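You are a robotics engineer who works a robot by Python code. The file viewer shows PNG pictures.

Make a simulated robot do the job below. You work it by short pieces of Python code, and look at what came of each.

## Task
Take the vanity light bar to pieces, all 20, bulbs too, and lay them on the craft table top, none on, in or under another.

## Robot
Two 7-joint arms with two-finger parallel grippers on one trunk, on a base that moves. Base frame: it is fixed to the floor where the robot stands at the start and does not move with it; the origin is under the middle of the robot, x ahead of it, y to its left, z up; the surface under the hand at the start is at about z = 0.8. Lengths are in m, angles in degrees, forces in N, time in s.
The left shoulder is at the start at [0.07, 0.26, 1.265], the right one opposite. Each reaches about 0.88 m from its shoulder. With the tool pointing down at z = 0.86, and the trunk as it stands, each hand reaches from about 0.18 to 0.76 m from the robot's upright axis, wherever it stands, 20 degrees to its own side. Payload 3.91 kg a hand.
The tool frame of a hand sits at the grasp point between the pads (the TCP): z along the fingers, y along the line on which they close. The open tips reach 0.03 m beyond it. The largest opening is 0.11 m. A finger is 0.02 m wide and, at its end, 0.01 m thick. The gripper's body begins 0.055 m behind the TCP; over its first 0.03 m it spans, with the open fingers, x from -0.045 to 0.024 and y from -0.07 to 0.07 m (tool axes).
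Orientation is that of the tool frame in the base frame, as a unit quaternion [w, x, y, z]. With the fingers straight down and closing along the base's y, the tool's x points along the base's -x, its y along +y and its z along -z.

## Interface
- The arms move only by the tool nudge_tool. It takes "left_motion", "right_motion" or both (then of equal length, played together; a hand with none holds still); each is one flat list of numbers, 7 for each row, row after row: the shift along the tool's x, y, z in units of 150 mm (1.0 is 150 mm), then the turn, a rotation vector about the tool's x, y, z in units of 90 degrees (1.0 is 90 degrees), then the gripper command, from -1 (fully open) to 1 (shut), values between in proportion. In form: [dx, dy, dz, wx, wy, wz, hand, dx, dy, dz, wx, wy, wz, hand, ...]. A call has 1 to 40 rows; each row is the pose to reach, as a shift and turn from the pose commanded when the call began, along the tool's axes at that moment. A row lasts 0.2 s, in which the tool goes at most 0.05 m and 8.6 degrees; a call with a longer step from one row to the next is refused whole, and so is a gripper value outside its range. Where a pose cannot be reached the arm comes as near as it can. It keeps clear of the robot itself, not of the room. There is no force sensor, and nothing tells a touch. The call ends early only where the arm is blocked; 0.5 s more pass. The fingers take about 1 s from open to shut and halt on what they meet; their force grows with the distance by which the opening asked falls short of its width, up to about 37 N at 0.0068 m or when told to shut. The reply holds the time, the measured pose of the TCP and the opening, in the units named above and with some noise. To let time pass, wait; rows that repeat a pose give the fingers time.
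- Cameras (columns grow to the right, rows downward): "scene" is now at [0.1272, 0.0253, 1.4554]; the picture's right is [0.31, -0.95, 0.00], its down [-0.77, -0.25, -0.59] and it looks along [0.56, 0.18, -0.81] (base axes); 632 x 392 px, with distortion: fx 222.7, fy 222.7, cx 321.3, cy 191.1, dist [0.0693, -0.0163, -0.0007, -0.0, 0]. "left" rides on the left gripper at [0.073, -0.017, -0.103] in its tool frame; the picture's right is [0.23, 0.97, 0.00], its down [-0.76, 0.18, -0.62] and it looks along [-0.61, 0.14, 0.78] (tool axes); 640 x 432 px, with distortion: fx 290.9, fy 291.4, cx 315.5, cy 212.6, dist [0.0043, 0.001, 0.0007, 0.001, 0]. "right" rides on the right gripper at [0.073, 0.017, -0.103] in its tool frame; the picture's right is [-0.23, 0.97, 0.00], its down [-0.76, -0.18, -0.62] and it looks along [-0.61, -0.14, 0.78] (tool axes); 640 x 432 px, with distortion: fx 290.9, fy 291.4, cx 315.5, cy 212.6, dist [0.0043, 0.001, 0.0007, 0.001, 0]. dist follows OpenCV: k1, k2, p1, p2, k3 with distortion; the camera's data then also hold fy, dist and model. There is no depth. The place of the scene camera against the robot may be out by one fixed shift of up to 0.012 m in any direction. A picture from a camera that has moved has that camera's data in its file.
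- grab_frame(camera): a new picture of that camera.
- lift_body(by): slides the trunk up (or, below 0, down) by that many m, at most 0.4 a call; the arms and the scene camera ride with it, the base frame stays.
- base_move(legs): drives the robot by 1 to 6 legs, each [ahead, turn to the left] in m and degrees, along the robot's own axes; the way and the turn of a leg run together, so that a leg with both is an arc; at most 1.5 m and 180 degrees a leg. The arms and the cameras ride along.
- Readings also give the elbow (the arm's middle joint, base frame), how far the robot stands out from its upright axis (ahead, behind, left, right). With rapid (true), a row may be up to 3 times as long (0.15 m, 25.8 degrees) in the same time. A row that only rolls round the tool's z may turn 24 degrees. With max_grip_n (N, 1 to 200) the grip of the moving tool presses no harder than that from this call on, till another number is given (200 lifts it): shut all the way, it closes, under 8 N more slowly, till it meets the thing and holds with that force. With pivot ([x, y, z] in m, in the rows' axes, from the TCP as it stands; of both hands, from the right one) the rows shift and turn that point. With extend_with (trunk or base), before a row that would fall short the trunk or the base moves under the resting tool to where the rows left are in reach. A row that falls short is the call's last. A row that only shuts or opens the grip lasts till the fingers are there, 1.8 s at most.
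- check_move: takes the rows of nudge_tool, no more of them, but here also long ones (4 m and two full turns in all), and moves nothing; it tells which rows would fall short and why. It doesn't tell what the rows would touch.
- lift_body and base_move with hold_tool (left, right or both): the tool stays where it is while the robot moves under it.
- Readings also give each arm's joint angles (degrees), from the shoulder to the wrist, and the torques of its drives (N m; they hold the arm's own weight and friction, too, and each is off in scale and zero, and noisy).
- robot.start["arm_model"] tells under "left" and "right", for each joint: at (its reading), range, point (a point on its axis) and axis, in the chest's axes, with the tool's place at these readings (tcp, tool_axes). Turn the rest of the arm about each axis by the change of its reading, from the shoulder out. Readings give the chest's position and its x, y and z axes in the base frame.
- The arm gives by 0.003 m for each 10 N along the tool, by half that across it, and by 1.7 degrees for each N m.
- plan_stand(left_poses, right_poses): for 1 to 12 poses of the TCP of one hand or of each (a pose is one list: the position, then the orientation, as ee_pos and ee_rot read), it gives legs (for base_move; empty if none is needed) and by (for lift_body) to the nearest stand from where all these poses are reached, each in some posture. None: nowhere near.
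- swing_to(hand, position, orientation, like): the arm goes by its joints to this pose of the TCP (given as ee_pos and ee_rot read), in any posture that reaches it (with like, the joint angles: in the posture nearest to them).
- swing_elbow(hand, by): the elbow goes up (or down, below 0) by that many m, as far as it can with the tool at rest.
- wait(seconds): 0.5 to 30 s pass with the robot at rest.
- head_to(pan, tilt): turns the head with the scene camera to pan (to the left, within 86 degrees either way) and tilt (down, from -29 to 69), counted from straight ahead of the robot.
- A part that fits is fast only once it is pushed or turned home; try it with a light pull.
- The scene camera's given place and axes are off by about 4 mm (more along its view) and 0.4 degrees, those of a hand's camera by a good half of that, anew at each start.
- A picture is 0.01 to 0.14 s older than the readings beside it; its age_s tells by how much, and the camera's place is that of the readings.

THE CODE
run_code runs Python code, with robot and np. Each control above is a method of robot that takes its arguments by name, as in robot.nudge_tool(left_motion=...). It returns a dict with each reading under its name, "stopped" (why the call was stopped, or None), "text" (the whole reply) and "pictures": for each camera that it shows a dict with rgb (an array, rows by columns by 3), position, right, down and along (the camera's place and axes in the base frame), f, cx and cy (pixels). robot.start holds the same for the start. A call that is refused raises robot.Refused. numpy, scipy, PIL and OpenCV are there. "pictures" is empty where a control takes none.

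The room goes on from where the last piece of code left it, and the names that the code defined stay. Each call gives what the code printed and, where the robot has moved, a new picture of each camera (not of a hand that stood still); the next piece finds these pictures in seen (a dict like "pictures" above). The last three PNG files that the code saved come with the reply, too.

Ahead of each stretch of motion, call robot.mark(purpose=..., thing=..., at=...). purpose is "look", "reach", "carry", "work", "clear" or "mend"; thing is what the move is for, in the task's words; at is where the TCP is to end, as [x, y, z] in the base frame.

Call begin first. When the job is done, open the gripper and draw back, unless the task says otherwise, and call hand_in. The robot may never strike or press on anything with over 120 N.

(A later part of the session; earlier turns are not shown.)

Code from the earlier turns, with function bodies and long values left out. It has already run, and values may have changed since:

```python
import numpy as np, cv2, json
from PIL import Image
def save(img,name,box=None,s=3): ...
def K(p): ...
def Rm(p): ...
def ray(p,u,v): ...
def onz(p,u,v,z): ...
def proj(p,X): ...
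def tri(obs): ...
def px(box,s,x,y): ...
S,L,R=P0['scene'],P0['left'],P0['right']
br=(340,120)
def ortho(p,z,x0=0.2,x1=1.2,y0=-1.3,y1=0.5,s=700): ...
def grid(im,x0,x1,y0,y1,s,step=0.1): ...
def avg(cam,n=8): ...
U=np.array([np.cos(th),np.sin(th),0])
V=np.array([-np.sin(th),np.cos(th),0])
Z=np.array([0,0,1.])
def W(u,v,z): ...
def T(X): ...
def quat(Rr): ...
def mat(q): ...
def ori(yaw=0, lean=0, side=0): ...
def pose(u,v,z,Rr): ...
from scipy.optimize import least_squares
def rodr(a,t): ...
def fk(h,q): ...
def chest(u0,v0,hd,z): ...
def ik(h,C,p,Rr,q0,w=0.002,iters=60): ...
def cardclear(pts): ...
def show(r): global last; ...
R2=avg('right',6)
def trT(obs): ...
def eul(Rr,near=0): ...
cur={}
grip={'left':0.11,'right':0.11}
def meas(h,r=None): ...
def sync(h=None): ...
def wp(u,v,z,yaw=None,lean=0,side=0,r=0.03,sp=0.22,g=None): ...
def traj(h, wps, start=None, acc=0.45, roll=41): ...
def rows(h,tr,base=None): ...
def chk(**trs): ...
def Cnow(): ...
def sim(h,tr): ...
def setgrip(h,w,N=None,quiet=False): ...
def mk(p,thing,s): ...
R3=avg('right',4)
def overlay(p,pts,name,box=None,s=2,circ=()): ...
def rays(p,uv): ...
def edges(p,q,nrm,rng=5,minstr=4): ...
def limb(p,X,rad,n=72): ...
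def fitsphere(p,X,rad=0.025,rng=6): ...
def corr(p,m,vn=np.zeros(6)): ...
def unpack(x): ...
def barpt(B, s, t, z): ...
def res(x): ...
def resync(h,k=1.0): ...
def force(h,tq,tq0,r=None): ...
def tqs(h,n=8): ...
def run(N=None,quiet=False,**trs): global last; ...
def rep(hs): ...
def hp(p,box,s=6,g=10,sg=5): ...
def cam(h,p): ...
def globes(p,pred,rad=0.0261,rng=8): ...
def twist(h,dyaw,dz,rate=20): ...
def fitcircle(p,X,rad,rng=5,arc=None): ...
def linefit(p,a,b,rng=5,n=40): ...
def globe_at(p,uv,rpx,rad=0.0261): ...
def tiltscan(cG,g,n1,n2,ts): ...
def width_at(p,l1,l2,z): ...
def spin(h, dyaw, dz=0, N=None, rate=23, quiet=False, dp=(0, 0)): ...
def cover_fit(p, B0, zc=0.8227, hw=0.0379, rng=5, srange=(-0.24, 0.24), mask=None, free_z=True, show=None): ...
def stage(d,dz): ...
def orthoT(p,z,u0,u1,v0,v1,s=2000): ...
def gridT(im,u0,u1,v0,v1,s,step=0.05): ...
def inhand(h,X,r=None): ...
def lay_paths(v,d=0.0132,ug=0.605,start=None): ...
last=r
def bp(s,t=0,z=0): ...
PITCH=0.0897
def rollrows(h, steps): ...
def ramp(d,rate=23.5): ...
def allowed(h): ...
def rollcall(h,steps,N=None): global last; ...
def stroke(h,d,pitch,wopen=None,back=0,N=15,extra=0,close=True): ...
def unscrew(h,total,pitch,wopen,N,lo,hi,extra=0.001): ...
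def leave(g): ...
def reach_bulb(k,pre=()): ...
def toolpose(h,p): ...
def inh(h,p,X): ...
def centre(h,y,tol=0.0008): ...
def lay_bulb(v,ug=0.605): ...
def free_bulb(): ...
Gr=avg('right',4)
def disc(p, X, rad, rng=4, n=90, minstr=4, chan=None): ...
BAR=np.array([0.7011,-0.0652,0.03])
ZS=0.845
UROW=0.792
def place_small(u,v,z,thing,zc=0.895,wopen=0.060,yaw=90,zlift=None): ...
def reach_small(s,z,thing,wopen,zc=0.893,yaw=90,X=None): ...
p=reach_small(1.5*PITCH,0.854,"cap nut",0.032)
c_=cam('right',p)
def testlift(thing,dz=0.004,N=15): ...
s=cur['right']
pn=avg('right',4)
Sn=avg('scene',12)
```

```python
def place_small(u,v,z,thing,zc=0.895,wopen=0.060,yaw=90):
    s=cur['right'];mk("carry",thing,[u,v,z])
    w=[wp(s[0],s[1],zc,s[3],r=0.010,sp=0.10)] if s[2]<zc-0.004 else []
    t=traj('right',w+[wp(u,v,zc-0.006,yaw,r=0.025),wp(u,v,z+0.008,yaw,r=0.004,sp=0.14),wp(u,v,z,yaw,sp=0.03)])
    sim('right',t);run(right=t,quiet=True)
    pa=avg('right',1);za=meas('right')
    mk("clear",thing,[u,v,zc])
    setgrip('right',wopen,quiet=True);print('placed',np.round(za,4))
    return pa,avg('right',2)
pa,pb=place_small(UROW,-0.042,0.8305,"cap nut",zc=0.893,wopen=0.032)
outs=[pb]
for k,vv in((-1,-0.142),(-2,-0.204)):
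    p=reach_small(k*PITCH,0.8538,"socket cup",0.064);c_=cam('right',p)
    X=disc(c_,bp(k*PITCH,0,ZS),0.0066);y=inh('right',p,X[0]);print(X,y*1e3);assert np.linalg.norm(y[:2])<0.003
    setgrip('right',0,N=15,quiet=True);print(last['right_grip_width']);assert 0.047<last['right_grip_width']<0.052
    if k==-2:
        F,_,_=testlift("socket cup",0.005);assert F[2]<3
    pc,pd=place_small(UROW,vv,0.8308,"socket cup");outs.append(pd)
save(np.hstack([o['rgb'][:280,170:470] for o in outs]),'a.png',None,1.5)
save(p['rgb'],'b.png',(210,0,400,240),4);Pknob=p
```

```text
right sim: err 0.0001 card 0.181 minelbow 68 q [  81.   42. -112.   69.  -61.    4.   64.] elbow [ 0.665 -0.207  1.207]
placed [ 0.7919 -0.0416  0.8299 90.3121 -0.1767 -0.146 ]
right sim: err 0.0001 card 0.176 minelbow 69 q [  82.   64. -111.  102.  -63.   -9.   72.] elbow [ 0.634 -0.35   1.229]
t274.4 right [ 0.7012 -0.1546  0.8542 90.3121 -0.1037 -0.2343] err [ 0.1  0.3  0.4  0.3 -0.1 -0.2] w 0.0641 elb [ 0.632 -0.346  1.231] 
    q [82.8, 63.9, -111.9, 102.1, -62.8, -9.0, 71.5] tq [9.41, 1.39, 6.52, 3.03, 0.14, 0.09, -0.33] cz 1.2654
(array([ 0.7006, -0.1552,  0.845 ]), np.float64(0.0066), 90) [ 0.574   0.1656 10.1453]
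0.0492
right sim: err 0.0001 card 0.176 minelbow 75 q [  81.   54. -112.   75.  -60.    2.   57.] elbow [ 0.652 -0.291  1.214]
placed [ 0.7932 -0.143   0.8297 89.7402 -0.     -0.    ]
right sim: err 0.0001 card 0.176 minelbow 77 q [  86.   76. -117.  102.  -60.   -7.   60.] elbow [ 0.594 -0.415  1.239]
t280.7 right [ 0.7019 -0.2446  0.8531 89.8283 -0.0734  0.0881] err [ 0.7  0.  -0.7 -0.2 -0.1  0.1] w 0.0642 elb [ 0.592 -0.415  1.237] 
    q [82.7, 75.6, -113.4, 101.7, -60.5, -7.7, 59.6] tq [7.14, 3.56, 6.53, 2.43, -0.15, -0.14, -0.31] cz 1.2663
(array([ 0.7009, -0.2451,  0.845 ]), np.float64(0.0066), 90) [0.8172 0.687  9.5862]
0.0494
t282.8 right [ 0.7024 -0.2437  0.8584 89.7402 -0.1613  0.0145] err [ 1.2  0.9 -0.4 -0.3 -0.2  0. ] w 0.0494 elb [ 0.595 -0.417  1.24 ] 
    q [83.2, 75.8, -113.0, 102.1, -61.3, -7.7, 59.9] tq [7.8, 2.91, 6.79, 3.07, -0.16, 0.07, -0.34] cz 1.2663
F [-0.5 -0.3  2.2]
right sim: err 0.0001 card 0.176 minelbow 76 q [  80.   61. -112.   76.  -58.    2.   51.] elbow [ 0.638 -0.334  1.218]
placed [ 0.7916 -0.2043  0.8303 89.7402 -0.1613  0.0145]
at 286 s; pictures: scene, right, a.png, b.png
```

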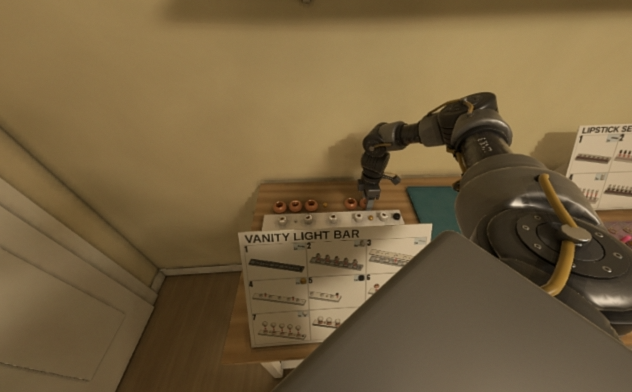

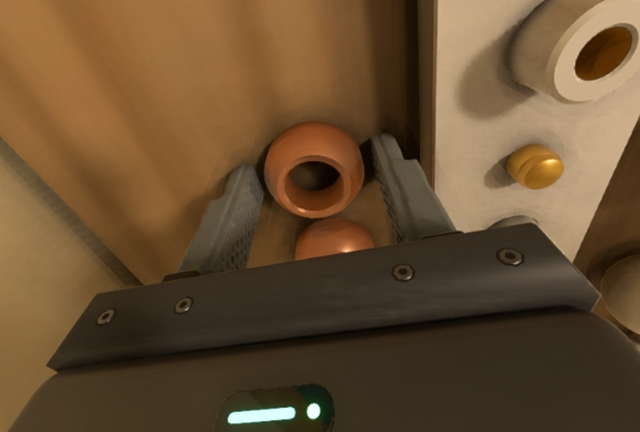

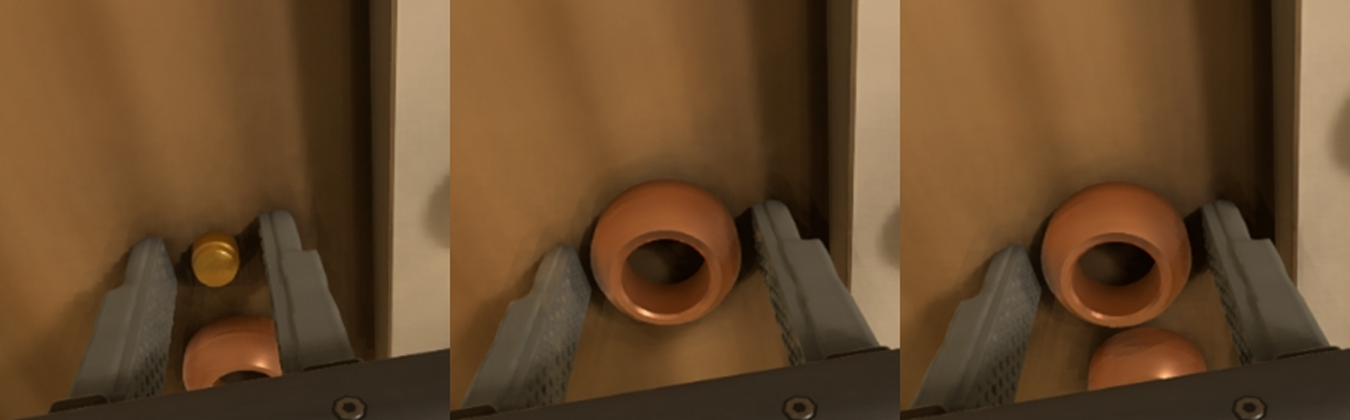

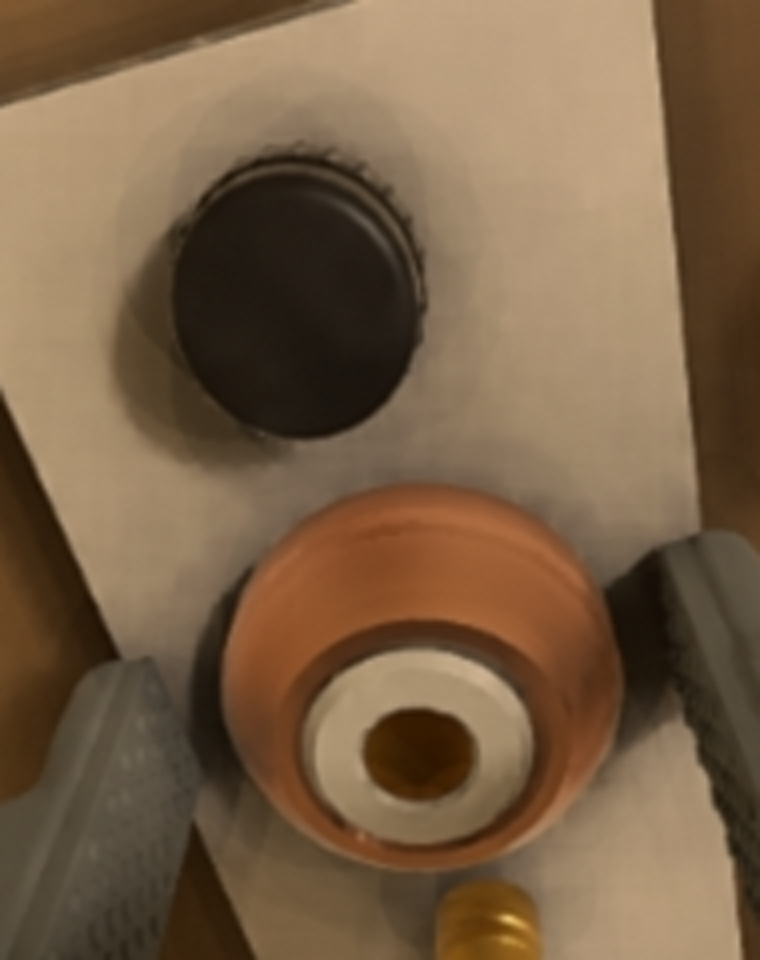

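```python
ck=cam('right',Pknob)
for z in(0.838,0.842): print('knob',disc(ck,T(onz(ck,*px((210,0),4,297,307),z)),0.0125,3,minstr=2))
p=reach_small(-1.5*PITCH,0.854,"cap nut",0.032);c_=cam('right',p)
print(np.round(proj(c_,W(*bp(-1.5*PITCH,0,0.83))),1))
F,pa,pb=testlift("cap nut")
```

```text
knob (array([ 0.7012, -0.2931,  0.838 ]), np.float64(0.0124), 66)
knob (array([ 0.7006, -0.2939,  0.842 ]), np.float64(0.012), 64)
right sim: err 0.0001 card 0.176 minelbow 78 q [  86.   70. -116.  103.  -61.   -8.   66.] elbow [ 0.616 -0.384  1.236]
t287.7 right [ 0.7002 -0.2016  0.8541 89.74   -0.1759 -0.1468] err [-1.  -1.9  0.1 -0.3 -0.2 -0.1] w 0.0335 elb [ 0.615 -0.388  1.237] 
    q [85.7, 70.0, -115.8, 103.1, -61.1, -8.1, 66.6] tq [7.59, 2.26, 6.11, 2.71, -0.1, -0.03, -0.36] cz 1.2612
[[312.8 176.7]]
t289.1 right [ 0.7003 -0.202   0.8542 89.7402 -0.1613  0.0145] err [-0.8 -2.2  0.2 -0.3 -0.2  0. ] w 0.0152 elb [ 0.615 -0.388  1.237] 
    q [85.6, 70.1, -115.7, 103.1, -61.1, -8.0, 66.5] tq [7.93, 0.95, 6.29, 2.96, 0.09, 0.05, -0.33] cz 1.2612
t290.4 right [ 0.7002 -0.2006  0.8566 89.579  -0.2349  0.1022] err [-1.  -0.9 -1.4 -0.4 -0.2  0.1] w 0.0152 elb [ 0.614 -0.383  1.237] 
    q [86.1, 70.1, -115.5, 103.4, -61.9, -7.8, 66.9] tq [9.92, 0.3, 7.68, 3.71, 0.51, 0.01, -0.28] cz 1.2611
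F [0.3 1.6 4.4]
at 290 s; pictures: scene, right, a.png
```

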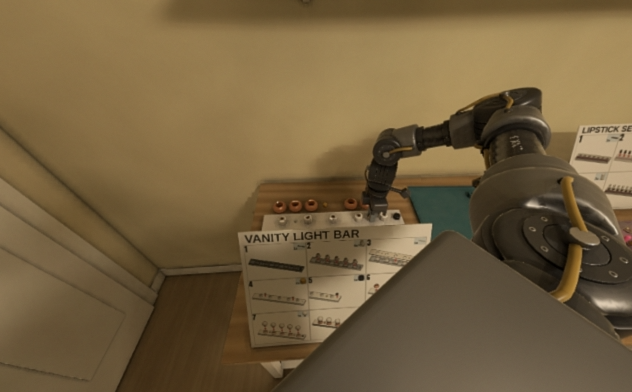

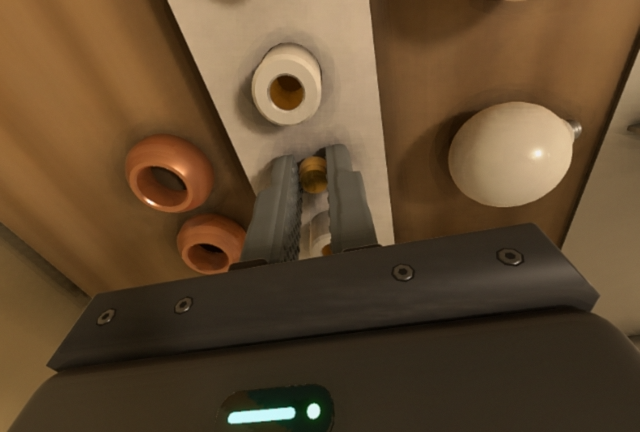

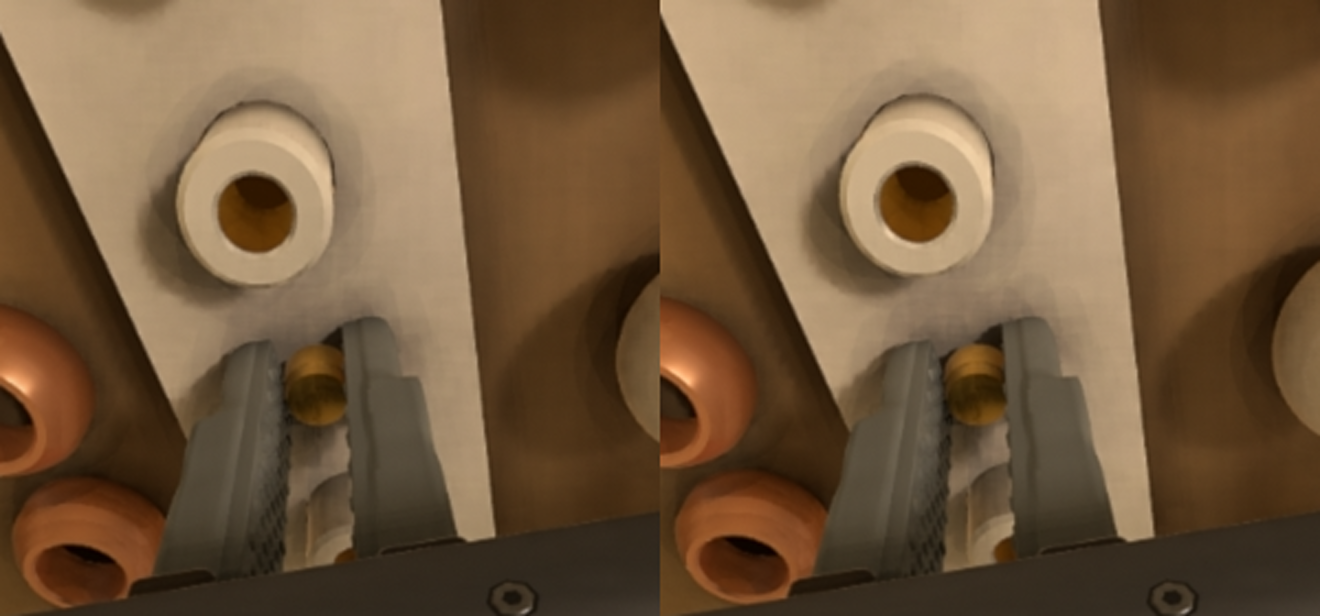

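```python
tqa=np.array([7.93, 0.95, 6.29, 2.96, 0.09, 0.05, -0.33])
F,pa,pb=testlift("cap nut",0.008);print(force('right',last['right_joint torques'],tqa))
for q in(pa,pb): print(disc(cam('right',q),bp(-2*PITCH,0,ZS),0.0066))
```

```text
t291.2 right [ 0.7009 -0.2     0.866  89.6667 -0.088  -0.0735] err [-0.2 -0.2  0.  -0.3 -0.1 -0.1] w 0.0152 elb [ 0.614 -0.387  1.24 ] 
    q [87.1, 70.6, -114.9, 104.2, -63.3, -7.5, 67.3] tq [8.55, 1.11, 6.83, 2.93, -0.09, 0.07, -0.34] cz 1.2611
F [-0.5 -2.2 -1.6]
[-0.3 -0.6  2.8]
(array([ 0.7011, -0.2447,  0.845 ]), np.float64(0.0066), 82)
(array([ 0.7019, -0.2453,  0.845 ]), np.float64(0.0065), 89)
at 291 s; pictures: scene, right, a.png
```

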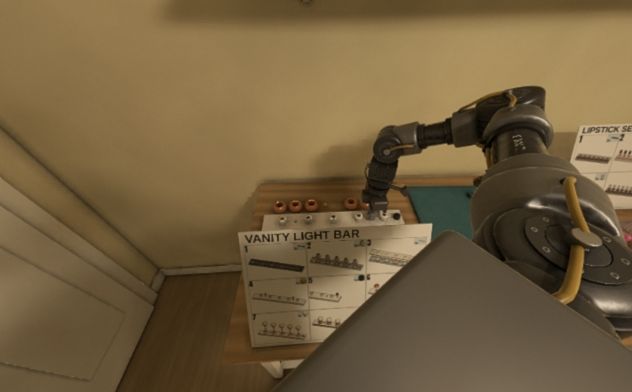

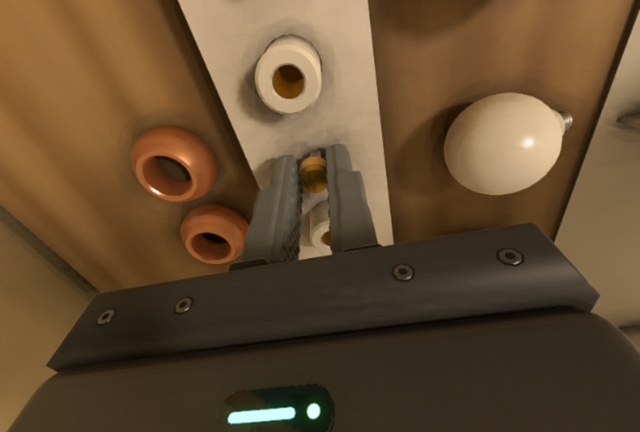

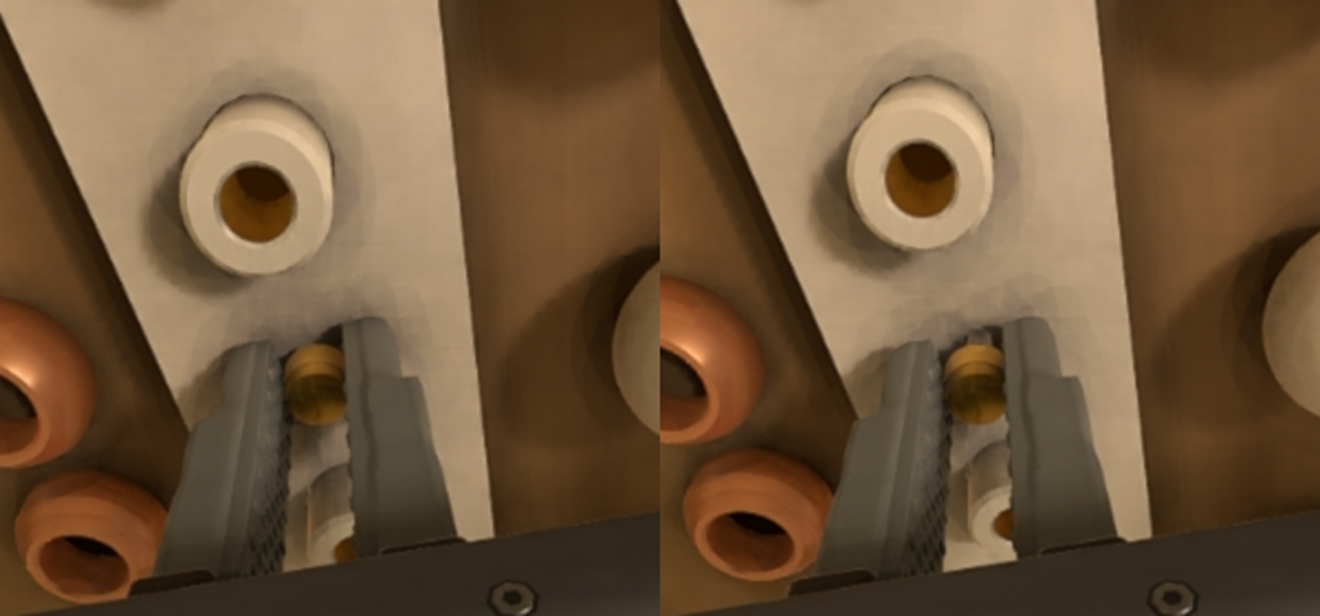

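```python
pa0,pb0=place_small(UROW,-0.085,0.831,"cap nut",zc=0.893,wopen=0.032)
p=reach_small(0,0.854,"knob",0.042,X=[0.7010,-0.2928]);c_=cam('right',p)
save(np.hstack([pb0['rgb'][80:260,220:410],p['rgb'][80:260,220:410]]),'b.png',None,3.4)
X=disc(c_,[0.7012,-0.2931,0.838],0.0124,3,minstr=2);y=inh('right',p,X[0]);print(X,y*1e3)
assert np.linalg.norm(y[:2])<0.003
F,pa,pb=testlift("knob",0.005)
for q in(pa,pb): print(cover_fit(cam('right',q),BAR,srange=(-0.245,-0.18)))
```

```text
right sim: err 0.0001 card 0.176 minelbow 73 q [  82.   47. -114.   74.  -60.    3.   63.] elbow [ 0.663 -0.246  1.212]
placed [ 0.7921 -0.0852  0.8312 89.6667 -0.088  -0.0735]
right sim: err 0.0001 card 0.181 minelbow 73 q [  87.   81. -118.  100.  -59.   -6.   52.] elbow [ 0.571 -0.443  1.244]
t296.6 right [ 0.7012 -0.2939  0.8541 89.6667 -0.088  -0.0735] err [ 0.2 -1.1  0.1 -0.3 -0.1 -0.1] w 0.0423 elb [ 0.569 -0.444  1.244] 
    q [87.9, 81.1, -119.6, 100.3, -58.9, -5.8, 53.0] tq [5.98, 0.56, 6.34, 3.04, -0.09, 0.11, -0.32] cz 1.2601
(array([ 0.7009, -0.2925,  0.838 ]), np.float64(0.0118), 73) [-0.8009 -0.0188 16.4868]
t298.0 right [ 0.7012 -0.2935  0.8542 89.6668 -0.1615  0.0145] err [ 0.2 -0.7  0.2 -0.3 -0.2  0. ] w 0.0247 elb [ 0.573 -0.443  1.244] 
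    q [87.9, 81.1, -119.5, 100.3, -59.0, -5.7, 53.0] tq [6.7, 1.57, 6.7, 2.84, -0.09, -0.15, -0.31] cz 1.26
t299.0 right [ 0.7015 -0.2916  0.8585 89.7402 -0.1613  0.0145] err [ 0.5  1.2 -0.5 -0.3 -0.2  0. ] w 0.0241 elb [ 0.571 -0.447  1.243] 
    q [88.6, 81.3, -119.0, 100.9, -60.2, -5.7, 53.3] tq [6.84, 1.08, 7.01, 3.05, 0.18, 0.03, -0.3] cz 1.2601
F [-0.   1.3 -0.4]
(array([0.7012, 0.0088, 0.8213]), [np.int64(160), np.int64(64)])
(array([ 0.7005, -0.0703,  0.8218]), [np.int64(160), np.int64(81)])
at 299 s; pictures: scene, right, b.png, a.png
```

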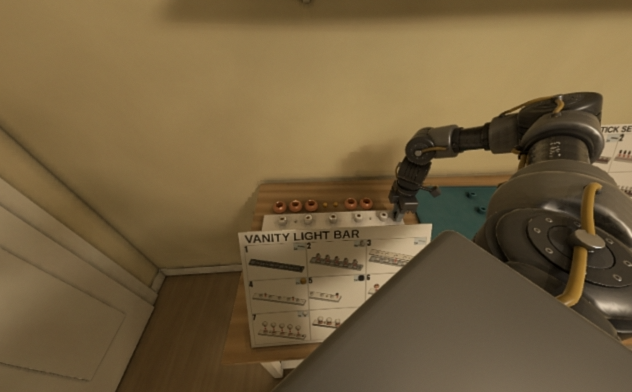

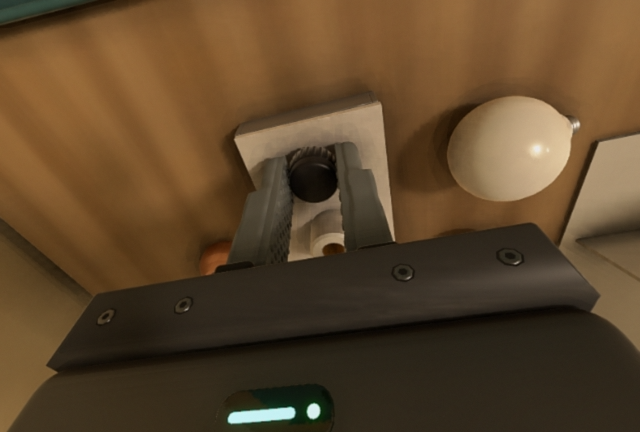

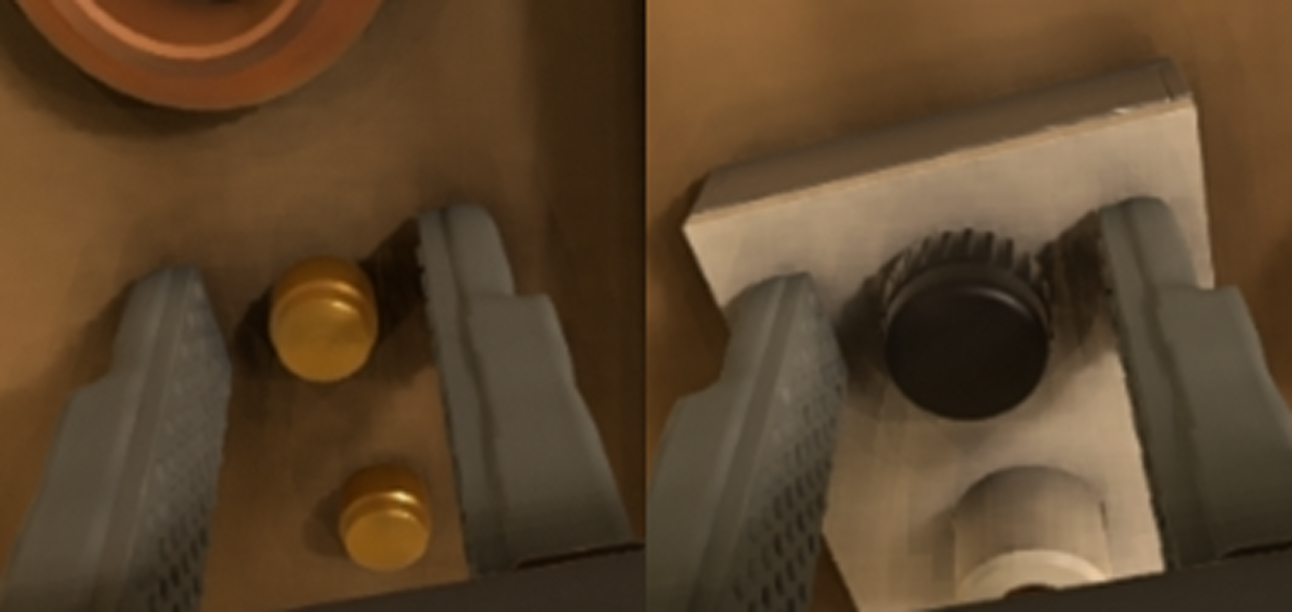

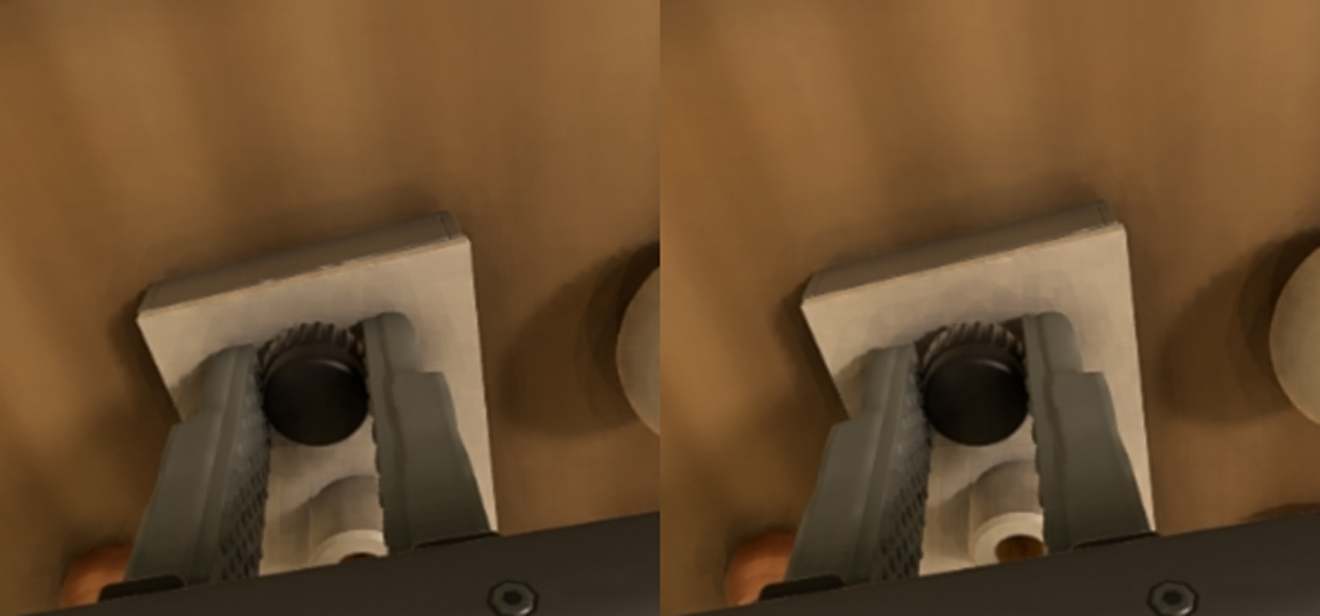

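```python
s=cur['right'];mk("carry","knob",[0.66,-0.346,0.831])
run(right=traj('right',[wp(s[0],s[1],0.888,sp=0.08)]))
pn=avg('right',4)
save(pn['rgb'],'a.png',(240,60,390,220),6)
```

```text
t300.0 right [ 0.7006 -0.2937  0.8884 89.7402 -0.     -0.    ] err [-0.4 -0.9  0.4 -0.3 -0.  -0. ] w 0.0241 elb [ 0.562 -0.454  1.25 ] 
    q [92.0, 83.5, -116.1, 103.3, -66.5, -5.2, 53.9] tq [6.06, -0.4, 7.01, 3.11, -0.25, 0.02, -0.28] cz 1.2622
at 300 s; pictures: scene, right, a.png
```

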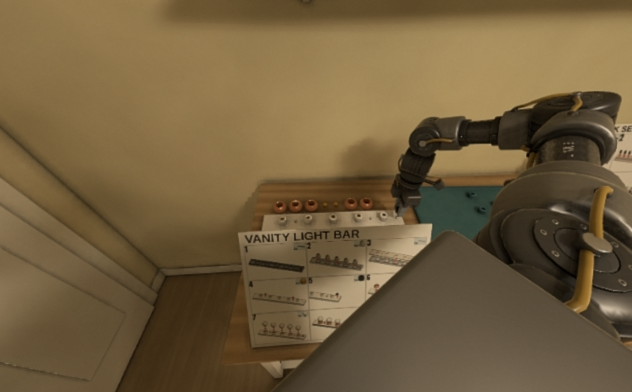

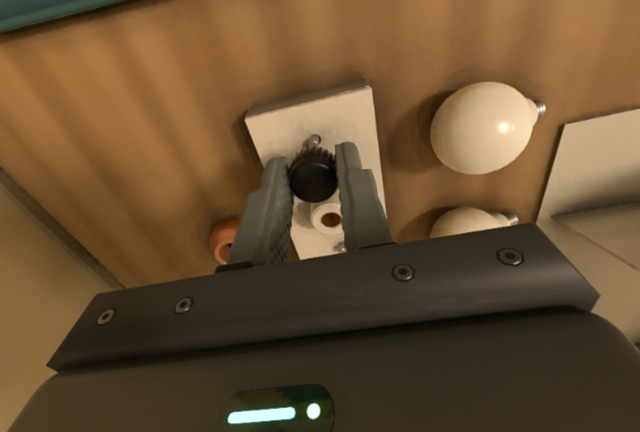

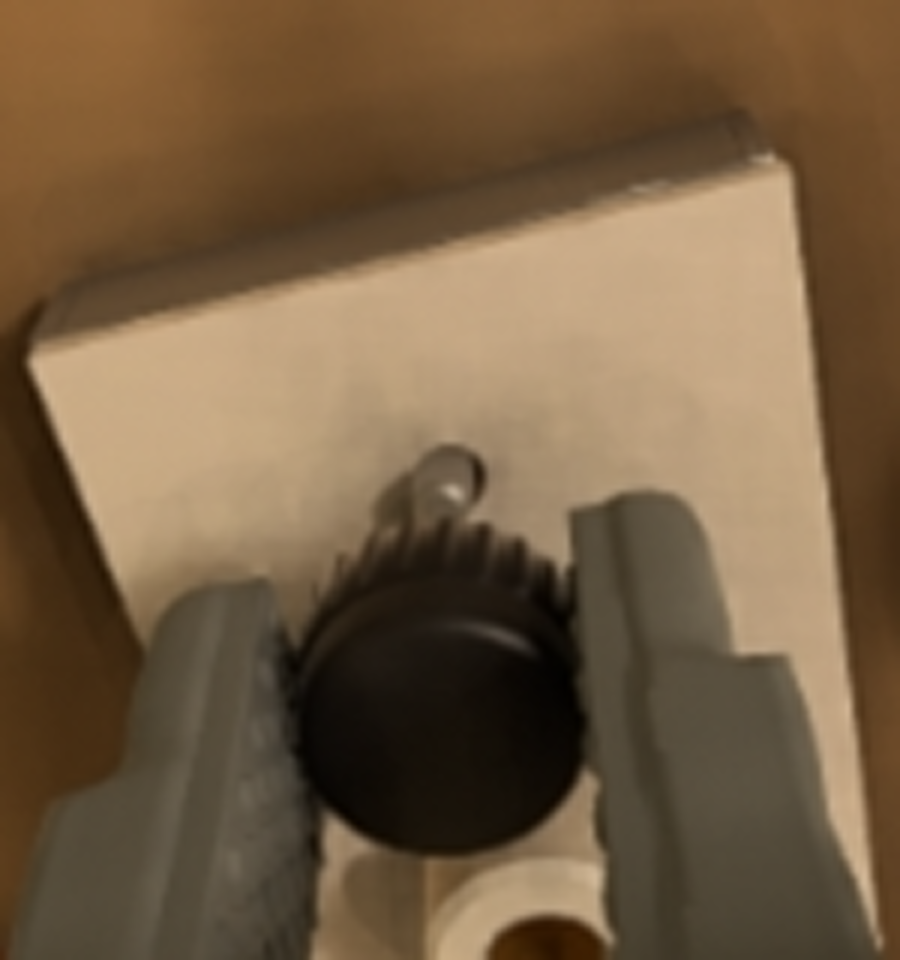

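```python
pa0,pb0=place_small(0.66,-0.345,0.831,"knob",zc=0.889,wopen=0.040)
Pend=avg('right',10)
def wallview(p,axis,c,a0,a1,z0=0.795,z1=0.828,s=12000,sa=None):
    sa=sa or s;zs=np.arange(z1,z0,-1/s);as_=np.arange(a1,a0,-1/sa);Zz,A=np.meshgrid(zs,as_,indexing='ij')
    P=(c*U+A.ravel()[:,None]*V if axis=='u' else c*V+A.ravel()[:,None]*U)+Zz.ravel()[:,None]*Z
    q=proj(p,P).astype('f');im=cv2.remap(p['rgb'],q[:,0].reshape(A.shape),q[:,1].reshape(A.shape),cv2.INTER_CUBIC)
    for z in np.arange(0.8,z1,0.005):
        r=int((z1-z)*s);cv2.line(im,(0,r),(15,r),(0,255,255),1);cv2.putText(im,'%.3f'%z,(17,r+4),0,0.4,(0,255,255),1)
    return im
Image.fromarray(np.vstack([wallview(cam('right',outs[2]),'u',0.739,-0.28,-0.18),wallview(cam('right',outs[0]),'u',0.739,-0.118,-0.018)])[:,:1199]).save('a.png')
Image.fromarray(wallview(cam('right',Pend),'v',-0.3147,0.655,0.75)).save('b.png')
save(Pend['rgb'],'c.png',(60,120,380,290),4)
```

```text
right sim: err 0.0001 card 0.164 minelbow 103 q [  85.   88. -124.  103.  -53.   -8.   47.] elbow [ 0.535 -0.48   1.242]
placed [ 0.6618 -0.3441  0.8316 89.7402 -0.     -0.    ]
Traceback (most recent call last):
  File "code77", line 11, in <module>
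    Image.fromarray(np.vstack([wallview(cam('right',outs[2]),'u',0.739,-0.28,-0.18),wallview(cam('right',outs[0]),'u',0.739,-0.118,-0.018)])[:,:1199]).save('a.png')
                    ~~~~~~~~~^^^^^^^^^^^^^^^^^^^^^^^^^^^^^^^^^^^^^^^^^^^^^^^^^^^^^^^^^^^^^^^^^^^^^^^^^^^^^^^^^^^^^^^^^^^^^^^^^^^^^^^^^^^^^^^
ValueError: all the input array dimensions except for the concatenation axis must match exactly, but along dimension 1, the array at index 0 has size 1201 and the array at index 1 has size 1200
at 302 s; pictures: scene, right
```

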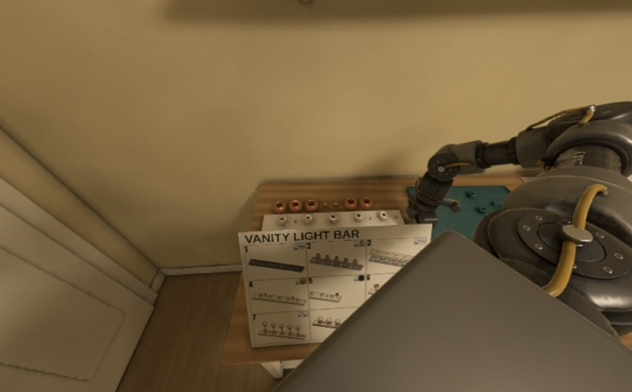

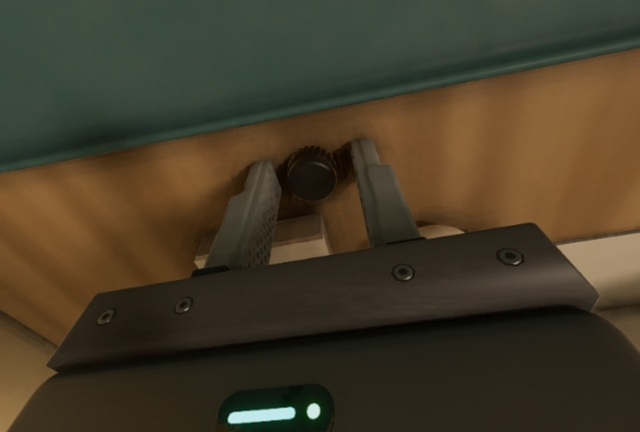

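```python
Image.fromarray(np.vstack([wallview(cam('right',outs[2]),'u',0.739,-0.28,-0.18)[:,:1190],wallview(cam('right',outs[0]),'u',0.739,-0.118,-0.018)[:,:1190]])).save('a.png')
Image.fromarray(np.vstack([wallview(cam('right',Pend),'v',-0.3147,0.655,0.75),wallview(cam('right',p),'v',-0.3147,0.655,0.75)])).save('b.png')
save(Pend['rgb'],'c.png',(180,200,350,280),7)
```

```text
at 302 s; pictures: a.png, b.png, c.png
```

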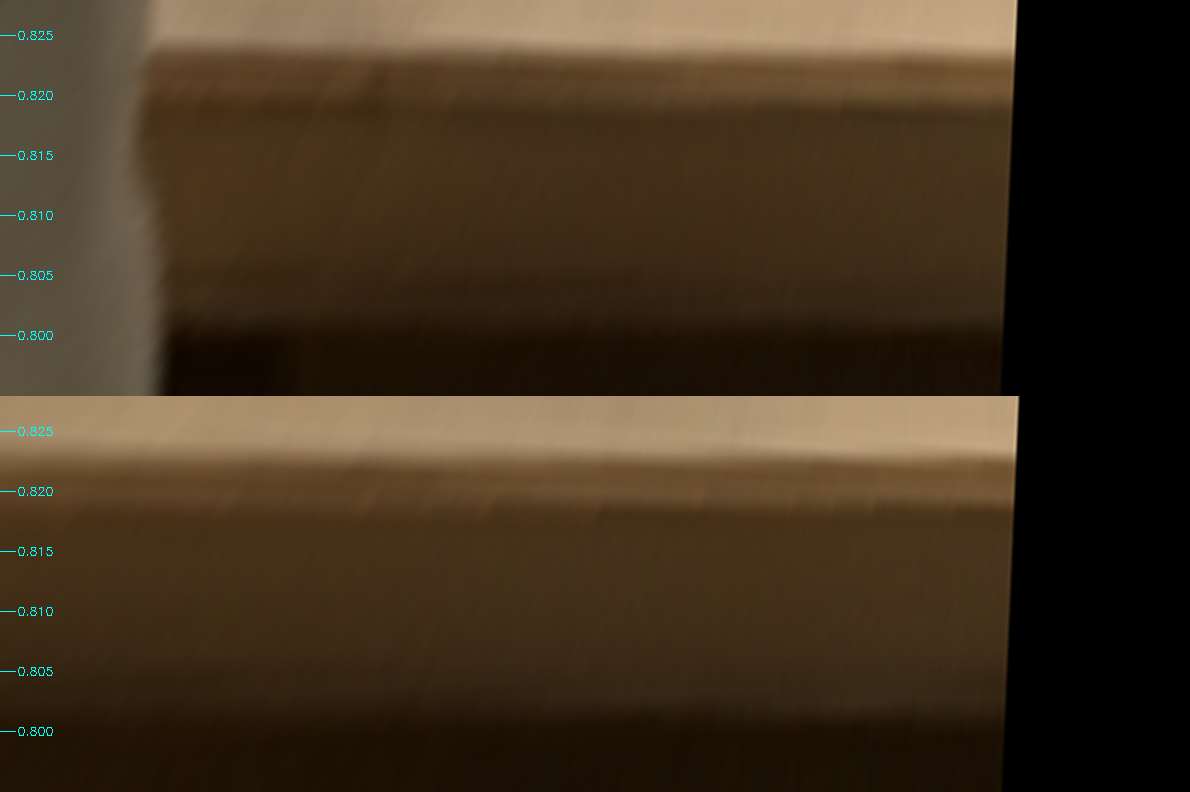

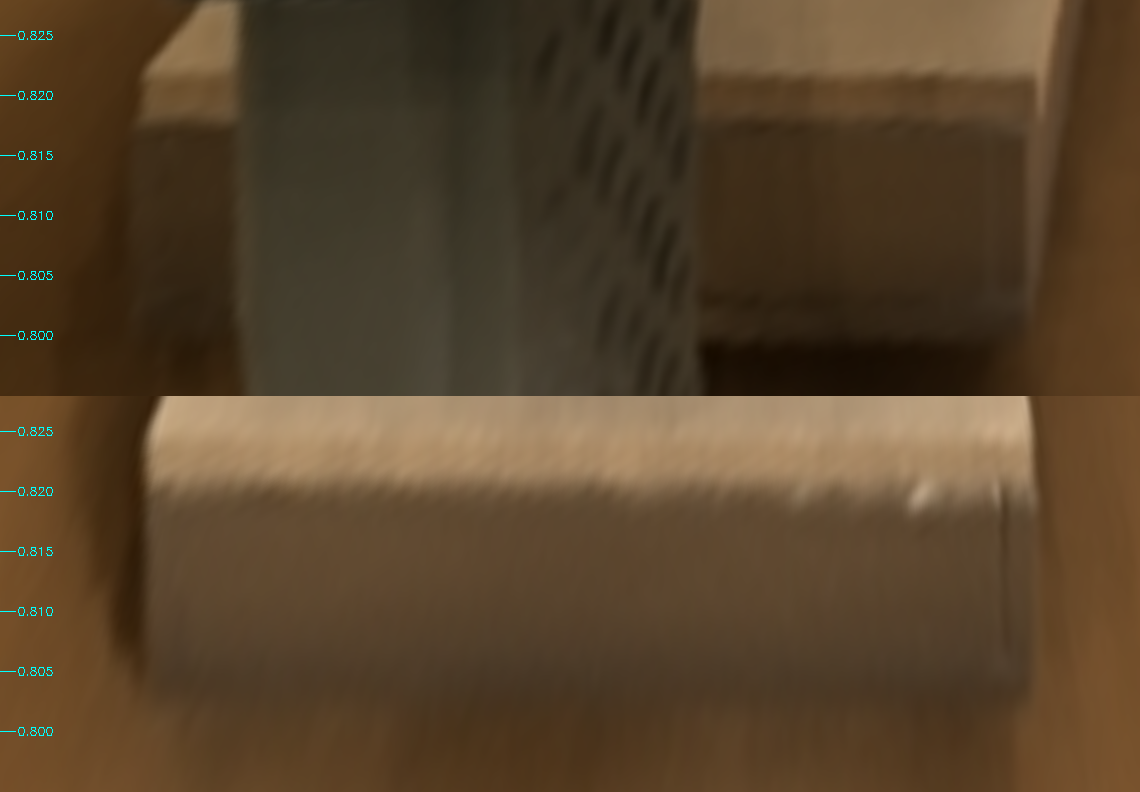

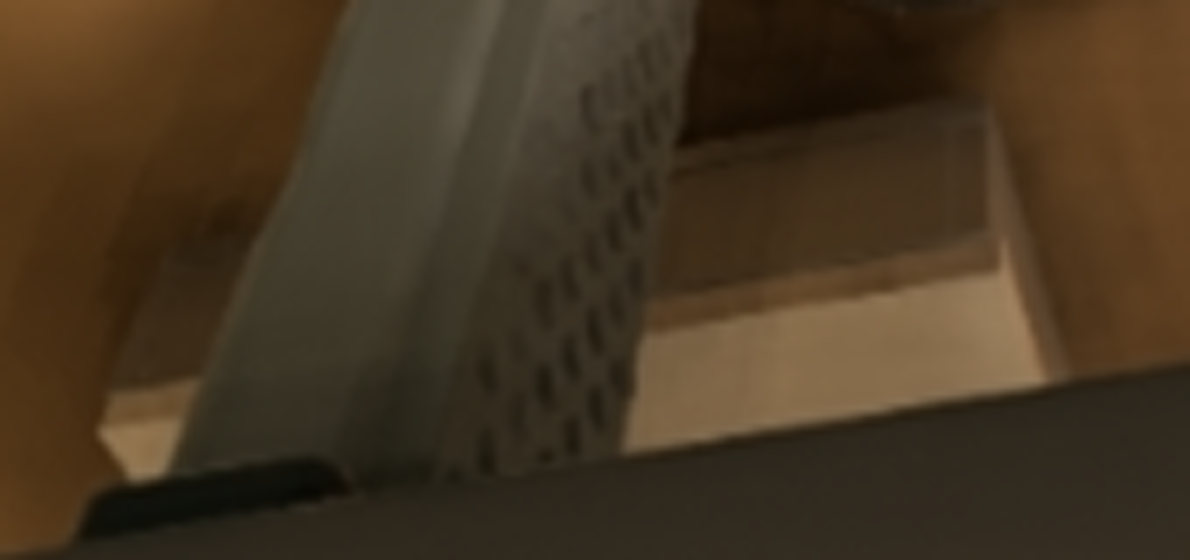

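```python
def tipz(p,uv,y):
    c_=cam('right',p);t_,Rr=toolpose('right',p);o,d=ray(c_,*uv);o=Rr.T@(o-t_);d=Rr.T@d;X=o+d*(y-o[1])/d[1];return np.round(X*1e3,1)
Rst=R2
save(np.hstack([Rst['rgb'][160:230,175:245],Rst['rgb'][110:180,405:475]]),'a.png',None,9)
print([tipz(R3,px((170,115),4,*q),y) for q,y in(((285,205),-0.03595),((335,320),-0.03595),((857,75),0.03595))])
print([tipz(R,px(br,4,*q),0.055) for q in((337,25),(338,155))])
```

```text
[array([ 10.1, -35.9,  29.3]), array([ -7.9, -35.9,  28.8]), array([14.3, 36. , 22. ])]
[array([11. , 55. , 27.7]), array([-6. , 55. , 27.5])]
at 302 s; pictures: a.png
```

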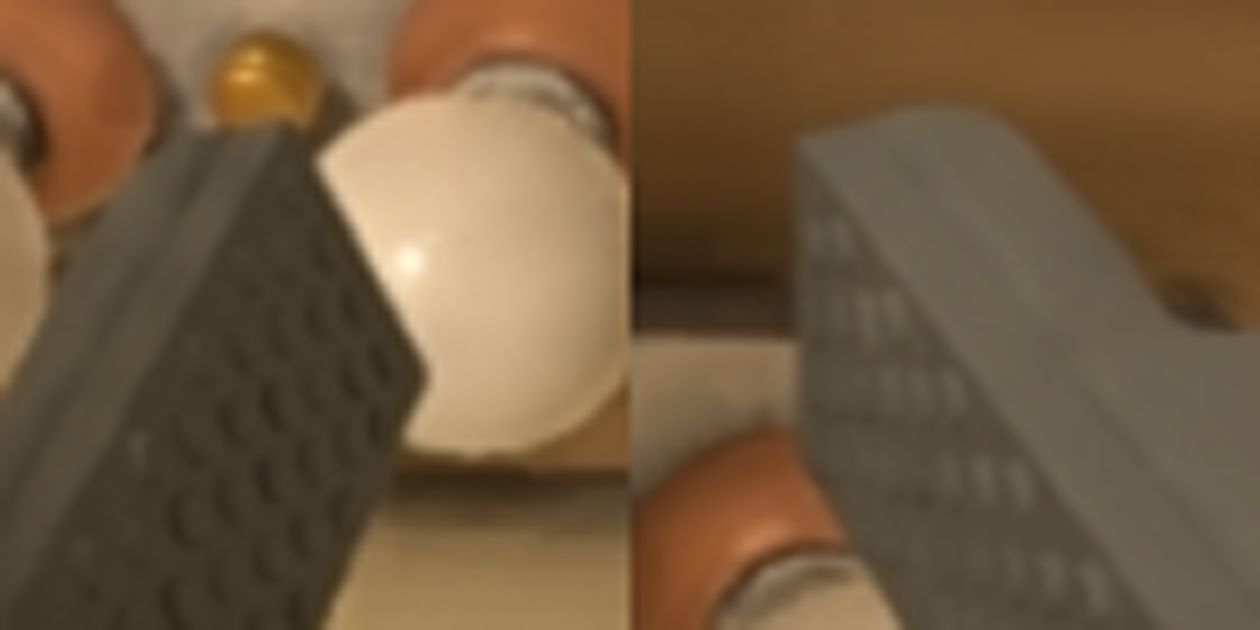

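```python
c_=cam('right',R2);t_,Rr=toolpose('right',R2)
ob=[(px((175,160),9,283,128),1,-1),(px((175,160),9,428,378),-1,-1),(px((405,110),9,170,138),1,1),(px((405,110),9,172,462),-1,1)]
def f(x): return np.concatenate([proj(c_,t_+Rr@np.array([x[0]+sx*x[1],x[2]+sy*0.055,x[3]]))[0]-uv for uv,sx,sy in ob])
s_=least_squares(f,[0,0.009,0,0.03],x_scale=1e-3);print(s_.x*1e3,s_.fun)
for q in(Gr,outs[0],Pknob,p,pa):
    try: print(cover_fit(cam('right',q),BAR),T(toolpose('right',q)[0]))
    except Exception as e: print(e)
```

```text
[ 1.2164  9.4987  0.1409 28.7176] [ 0.1752 -0.8536 -0.377   0.0437  0.107   0.6066  0.0538  0.1307]
(array([0.7015, 0.0367, 0.822 ]), [np.int64(35), np.int64(40)]) [ 0.699  -0.0695  0.8384]
(array([0.7008, 0.0378, 0.8218]), [np.int64(14), np.int64(32)]) [ 0.7915 -0.0418  0.8312]
(array([ 0.7015, -0.0283,  0.8213]), [np.int64(24), np.int64(35)]) [ 0.7016 -0.2443  0.8546]
(array([ 0.7016, -0.0382,  0.8213]), [np.int64(7), np.int64(9)]) [ 0.7009 -0.2932  0.8545]
(array([ 0.7013, -0.0082,  0.8212]), [np.int64(23), np.int64(8)]) [ 0.7017 -0.2931  0.8545]
at 302 s; pictures: none, as the robot has not moved
```

```python
BAR=np.array([0.7012,-0.0653,0.0])
X=bp(0);c0=cur['right'];mk("reach","cover",[X[0],X[1],0.8463])
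t=traj('right',[wp(c0[0],c0[1],0.888,90,r=0.02,sp=0.16),wp(X[0],X[1],0.896,90,r=0.02,g=0.088),wp(X[0],X[1],0.8463,90,sp=0.08)])
sim('right',t);run(right=t)
pc0=avg('right',4);print(cover_fit(cam('right',pc0),BAR),T(toolpose('right',pc0)[0]),eul(toolpose('right',pc0)[1]))
print(disc(cam('right',pc0),bp(0,0,ZS),0.0066))
```

```text
right sim: err 0.0001 card 0.148 minelbow 97 q [  83.   51. -112.   97.  -63.   -8.   80.] elbow [ 0.66  -0.269  1.22 ]
t305.5 right [ 0.7023 -0.0663  0.8468 89.7402 -0.0145 -0.1613] err [ 1.1 -1.   0.5 -0.3 -0.  -0.2] w 0.0876 elb [ 0.661 -0.267  1.222] 
    q [83.4, 50.9, -113.1, 97.2, -62.3, -7.7, 80.4] tq [12.82, 2.34, 6.9, 3.49, -0.14, -0.11, -0.27] cz 1.2664
(array([ 0.7004, -0.1254,  0.8212]), [np.int64(37), np.int64(42)]) [ 0.7013 -0.067   0.8463] [89.7584  0.0574 -0.2064]
(array([ 0.6998, -0.0663,  0.845 ]), np.float64(0.0065), 89)
at 305 s; pictures: scene, right
```

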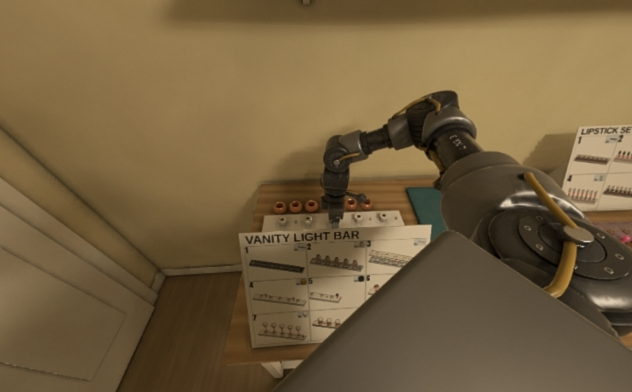

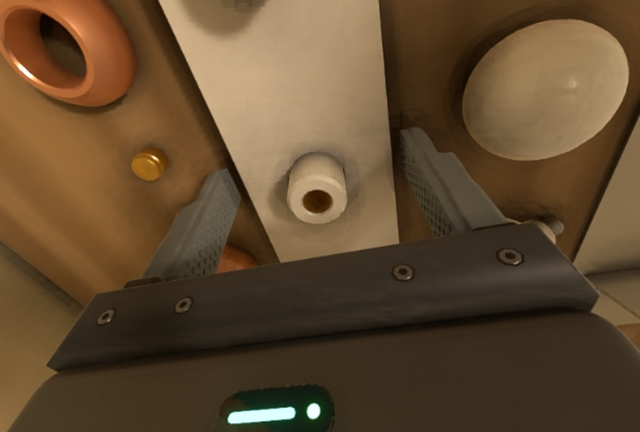

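```python
centre('right',[0,0.001])
F,pa,pb=testlift("cover",0.005,N=20)
for q in(pa,pb): print(cover_fit(cam('right',q),BAR,zc=0.8215+(q is pb)*0.004)[0],T(toolpose('right',q)[0]),disc(cam('right',q),bp(0,0,ZS),0.0066,6))
Sx=avg('scene',8);save(Sx['rgb'],'b.png',(255,190,415,240),8)
```

```text
t307.1 right [ 0.7015 -0.0671  0.8473 89.7402 -0.0145 -0.1613] err [ 1.3 -1.8  1.  -0.3 -0.  -0.2] w 0.0749 elb [ 0.662 -0.271  1.222] 
    q [83.4, 51.0, -113.0, 97.4, -62.5, -7.7, 80.6] tq [12.49, 1.36, 6.66, 3.21, -0.06, -0.05, -0.32] cz 1.2664
t307.8 right [ 0.7015 -0.0671  0.8473 89.7401 -0.0879 -0.0734] err [ 1.3 -1.8 -4.  -0.3 -0.1 -0.1] w 0.0749 elb [ 0.662 -0.271  1.222] 
    q [83.5, 51.1, -113.0, 97.8, -62.7, -7.9, 80.9] tq [15.73, 1.28, 9.22, 4.26, -0.18, 0.18, -0.2] cz 1.2656
F [-1.7 -0.1 10.2]
[ 0.7015 -0.0754  0.821 ] [ 0.7011 -0.065   0.8469] (array([ 0.7007, -0.0644,  0.845 ]), np.float64(0.0065), 82)
[ 0.7015 -0.0786  0.821 ] [ 0.7011 -0.065   0.8469] (array([ 0.7007, -0.0644,  0.845 ]), np.float64(0.0065), 83)
at 308 s; pictures: scene, right, a.png, b.png
```

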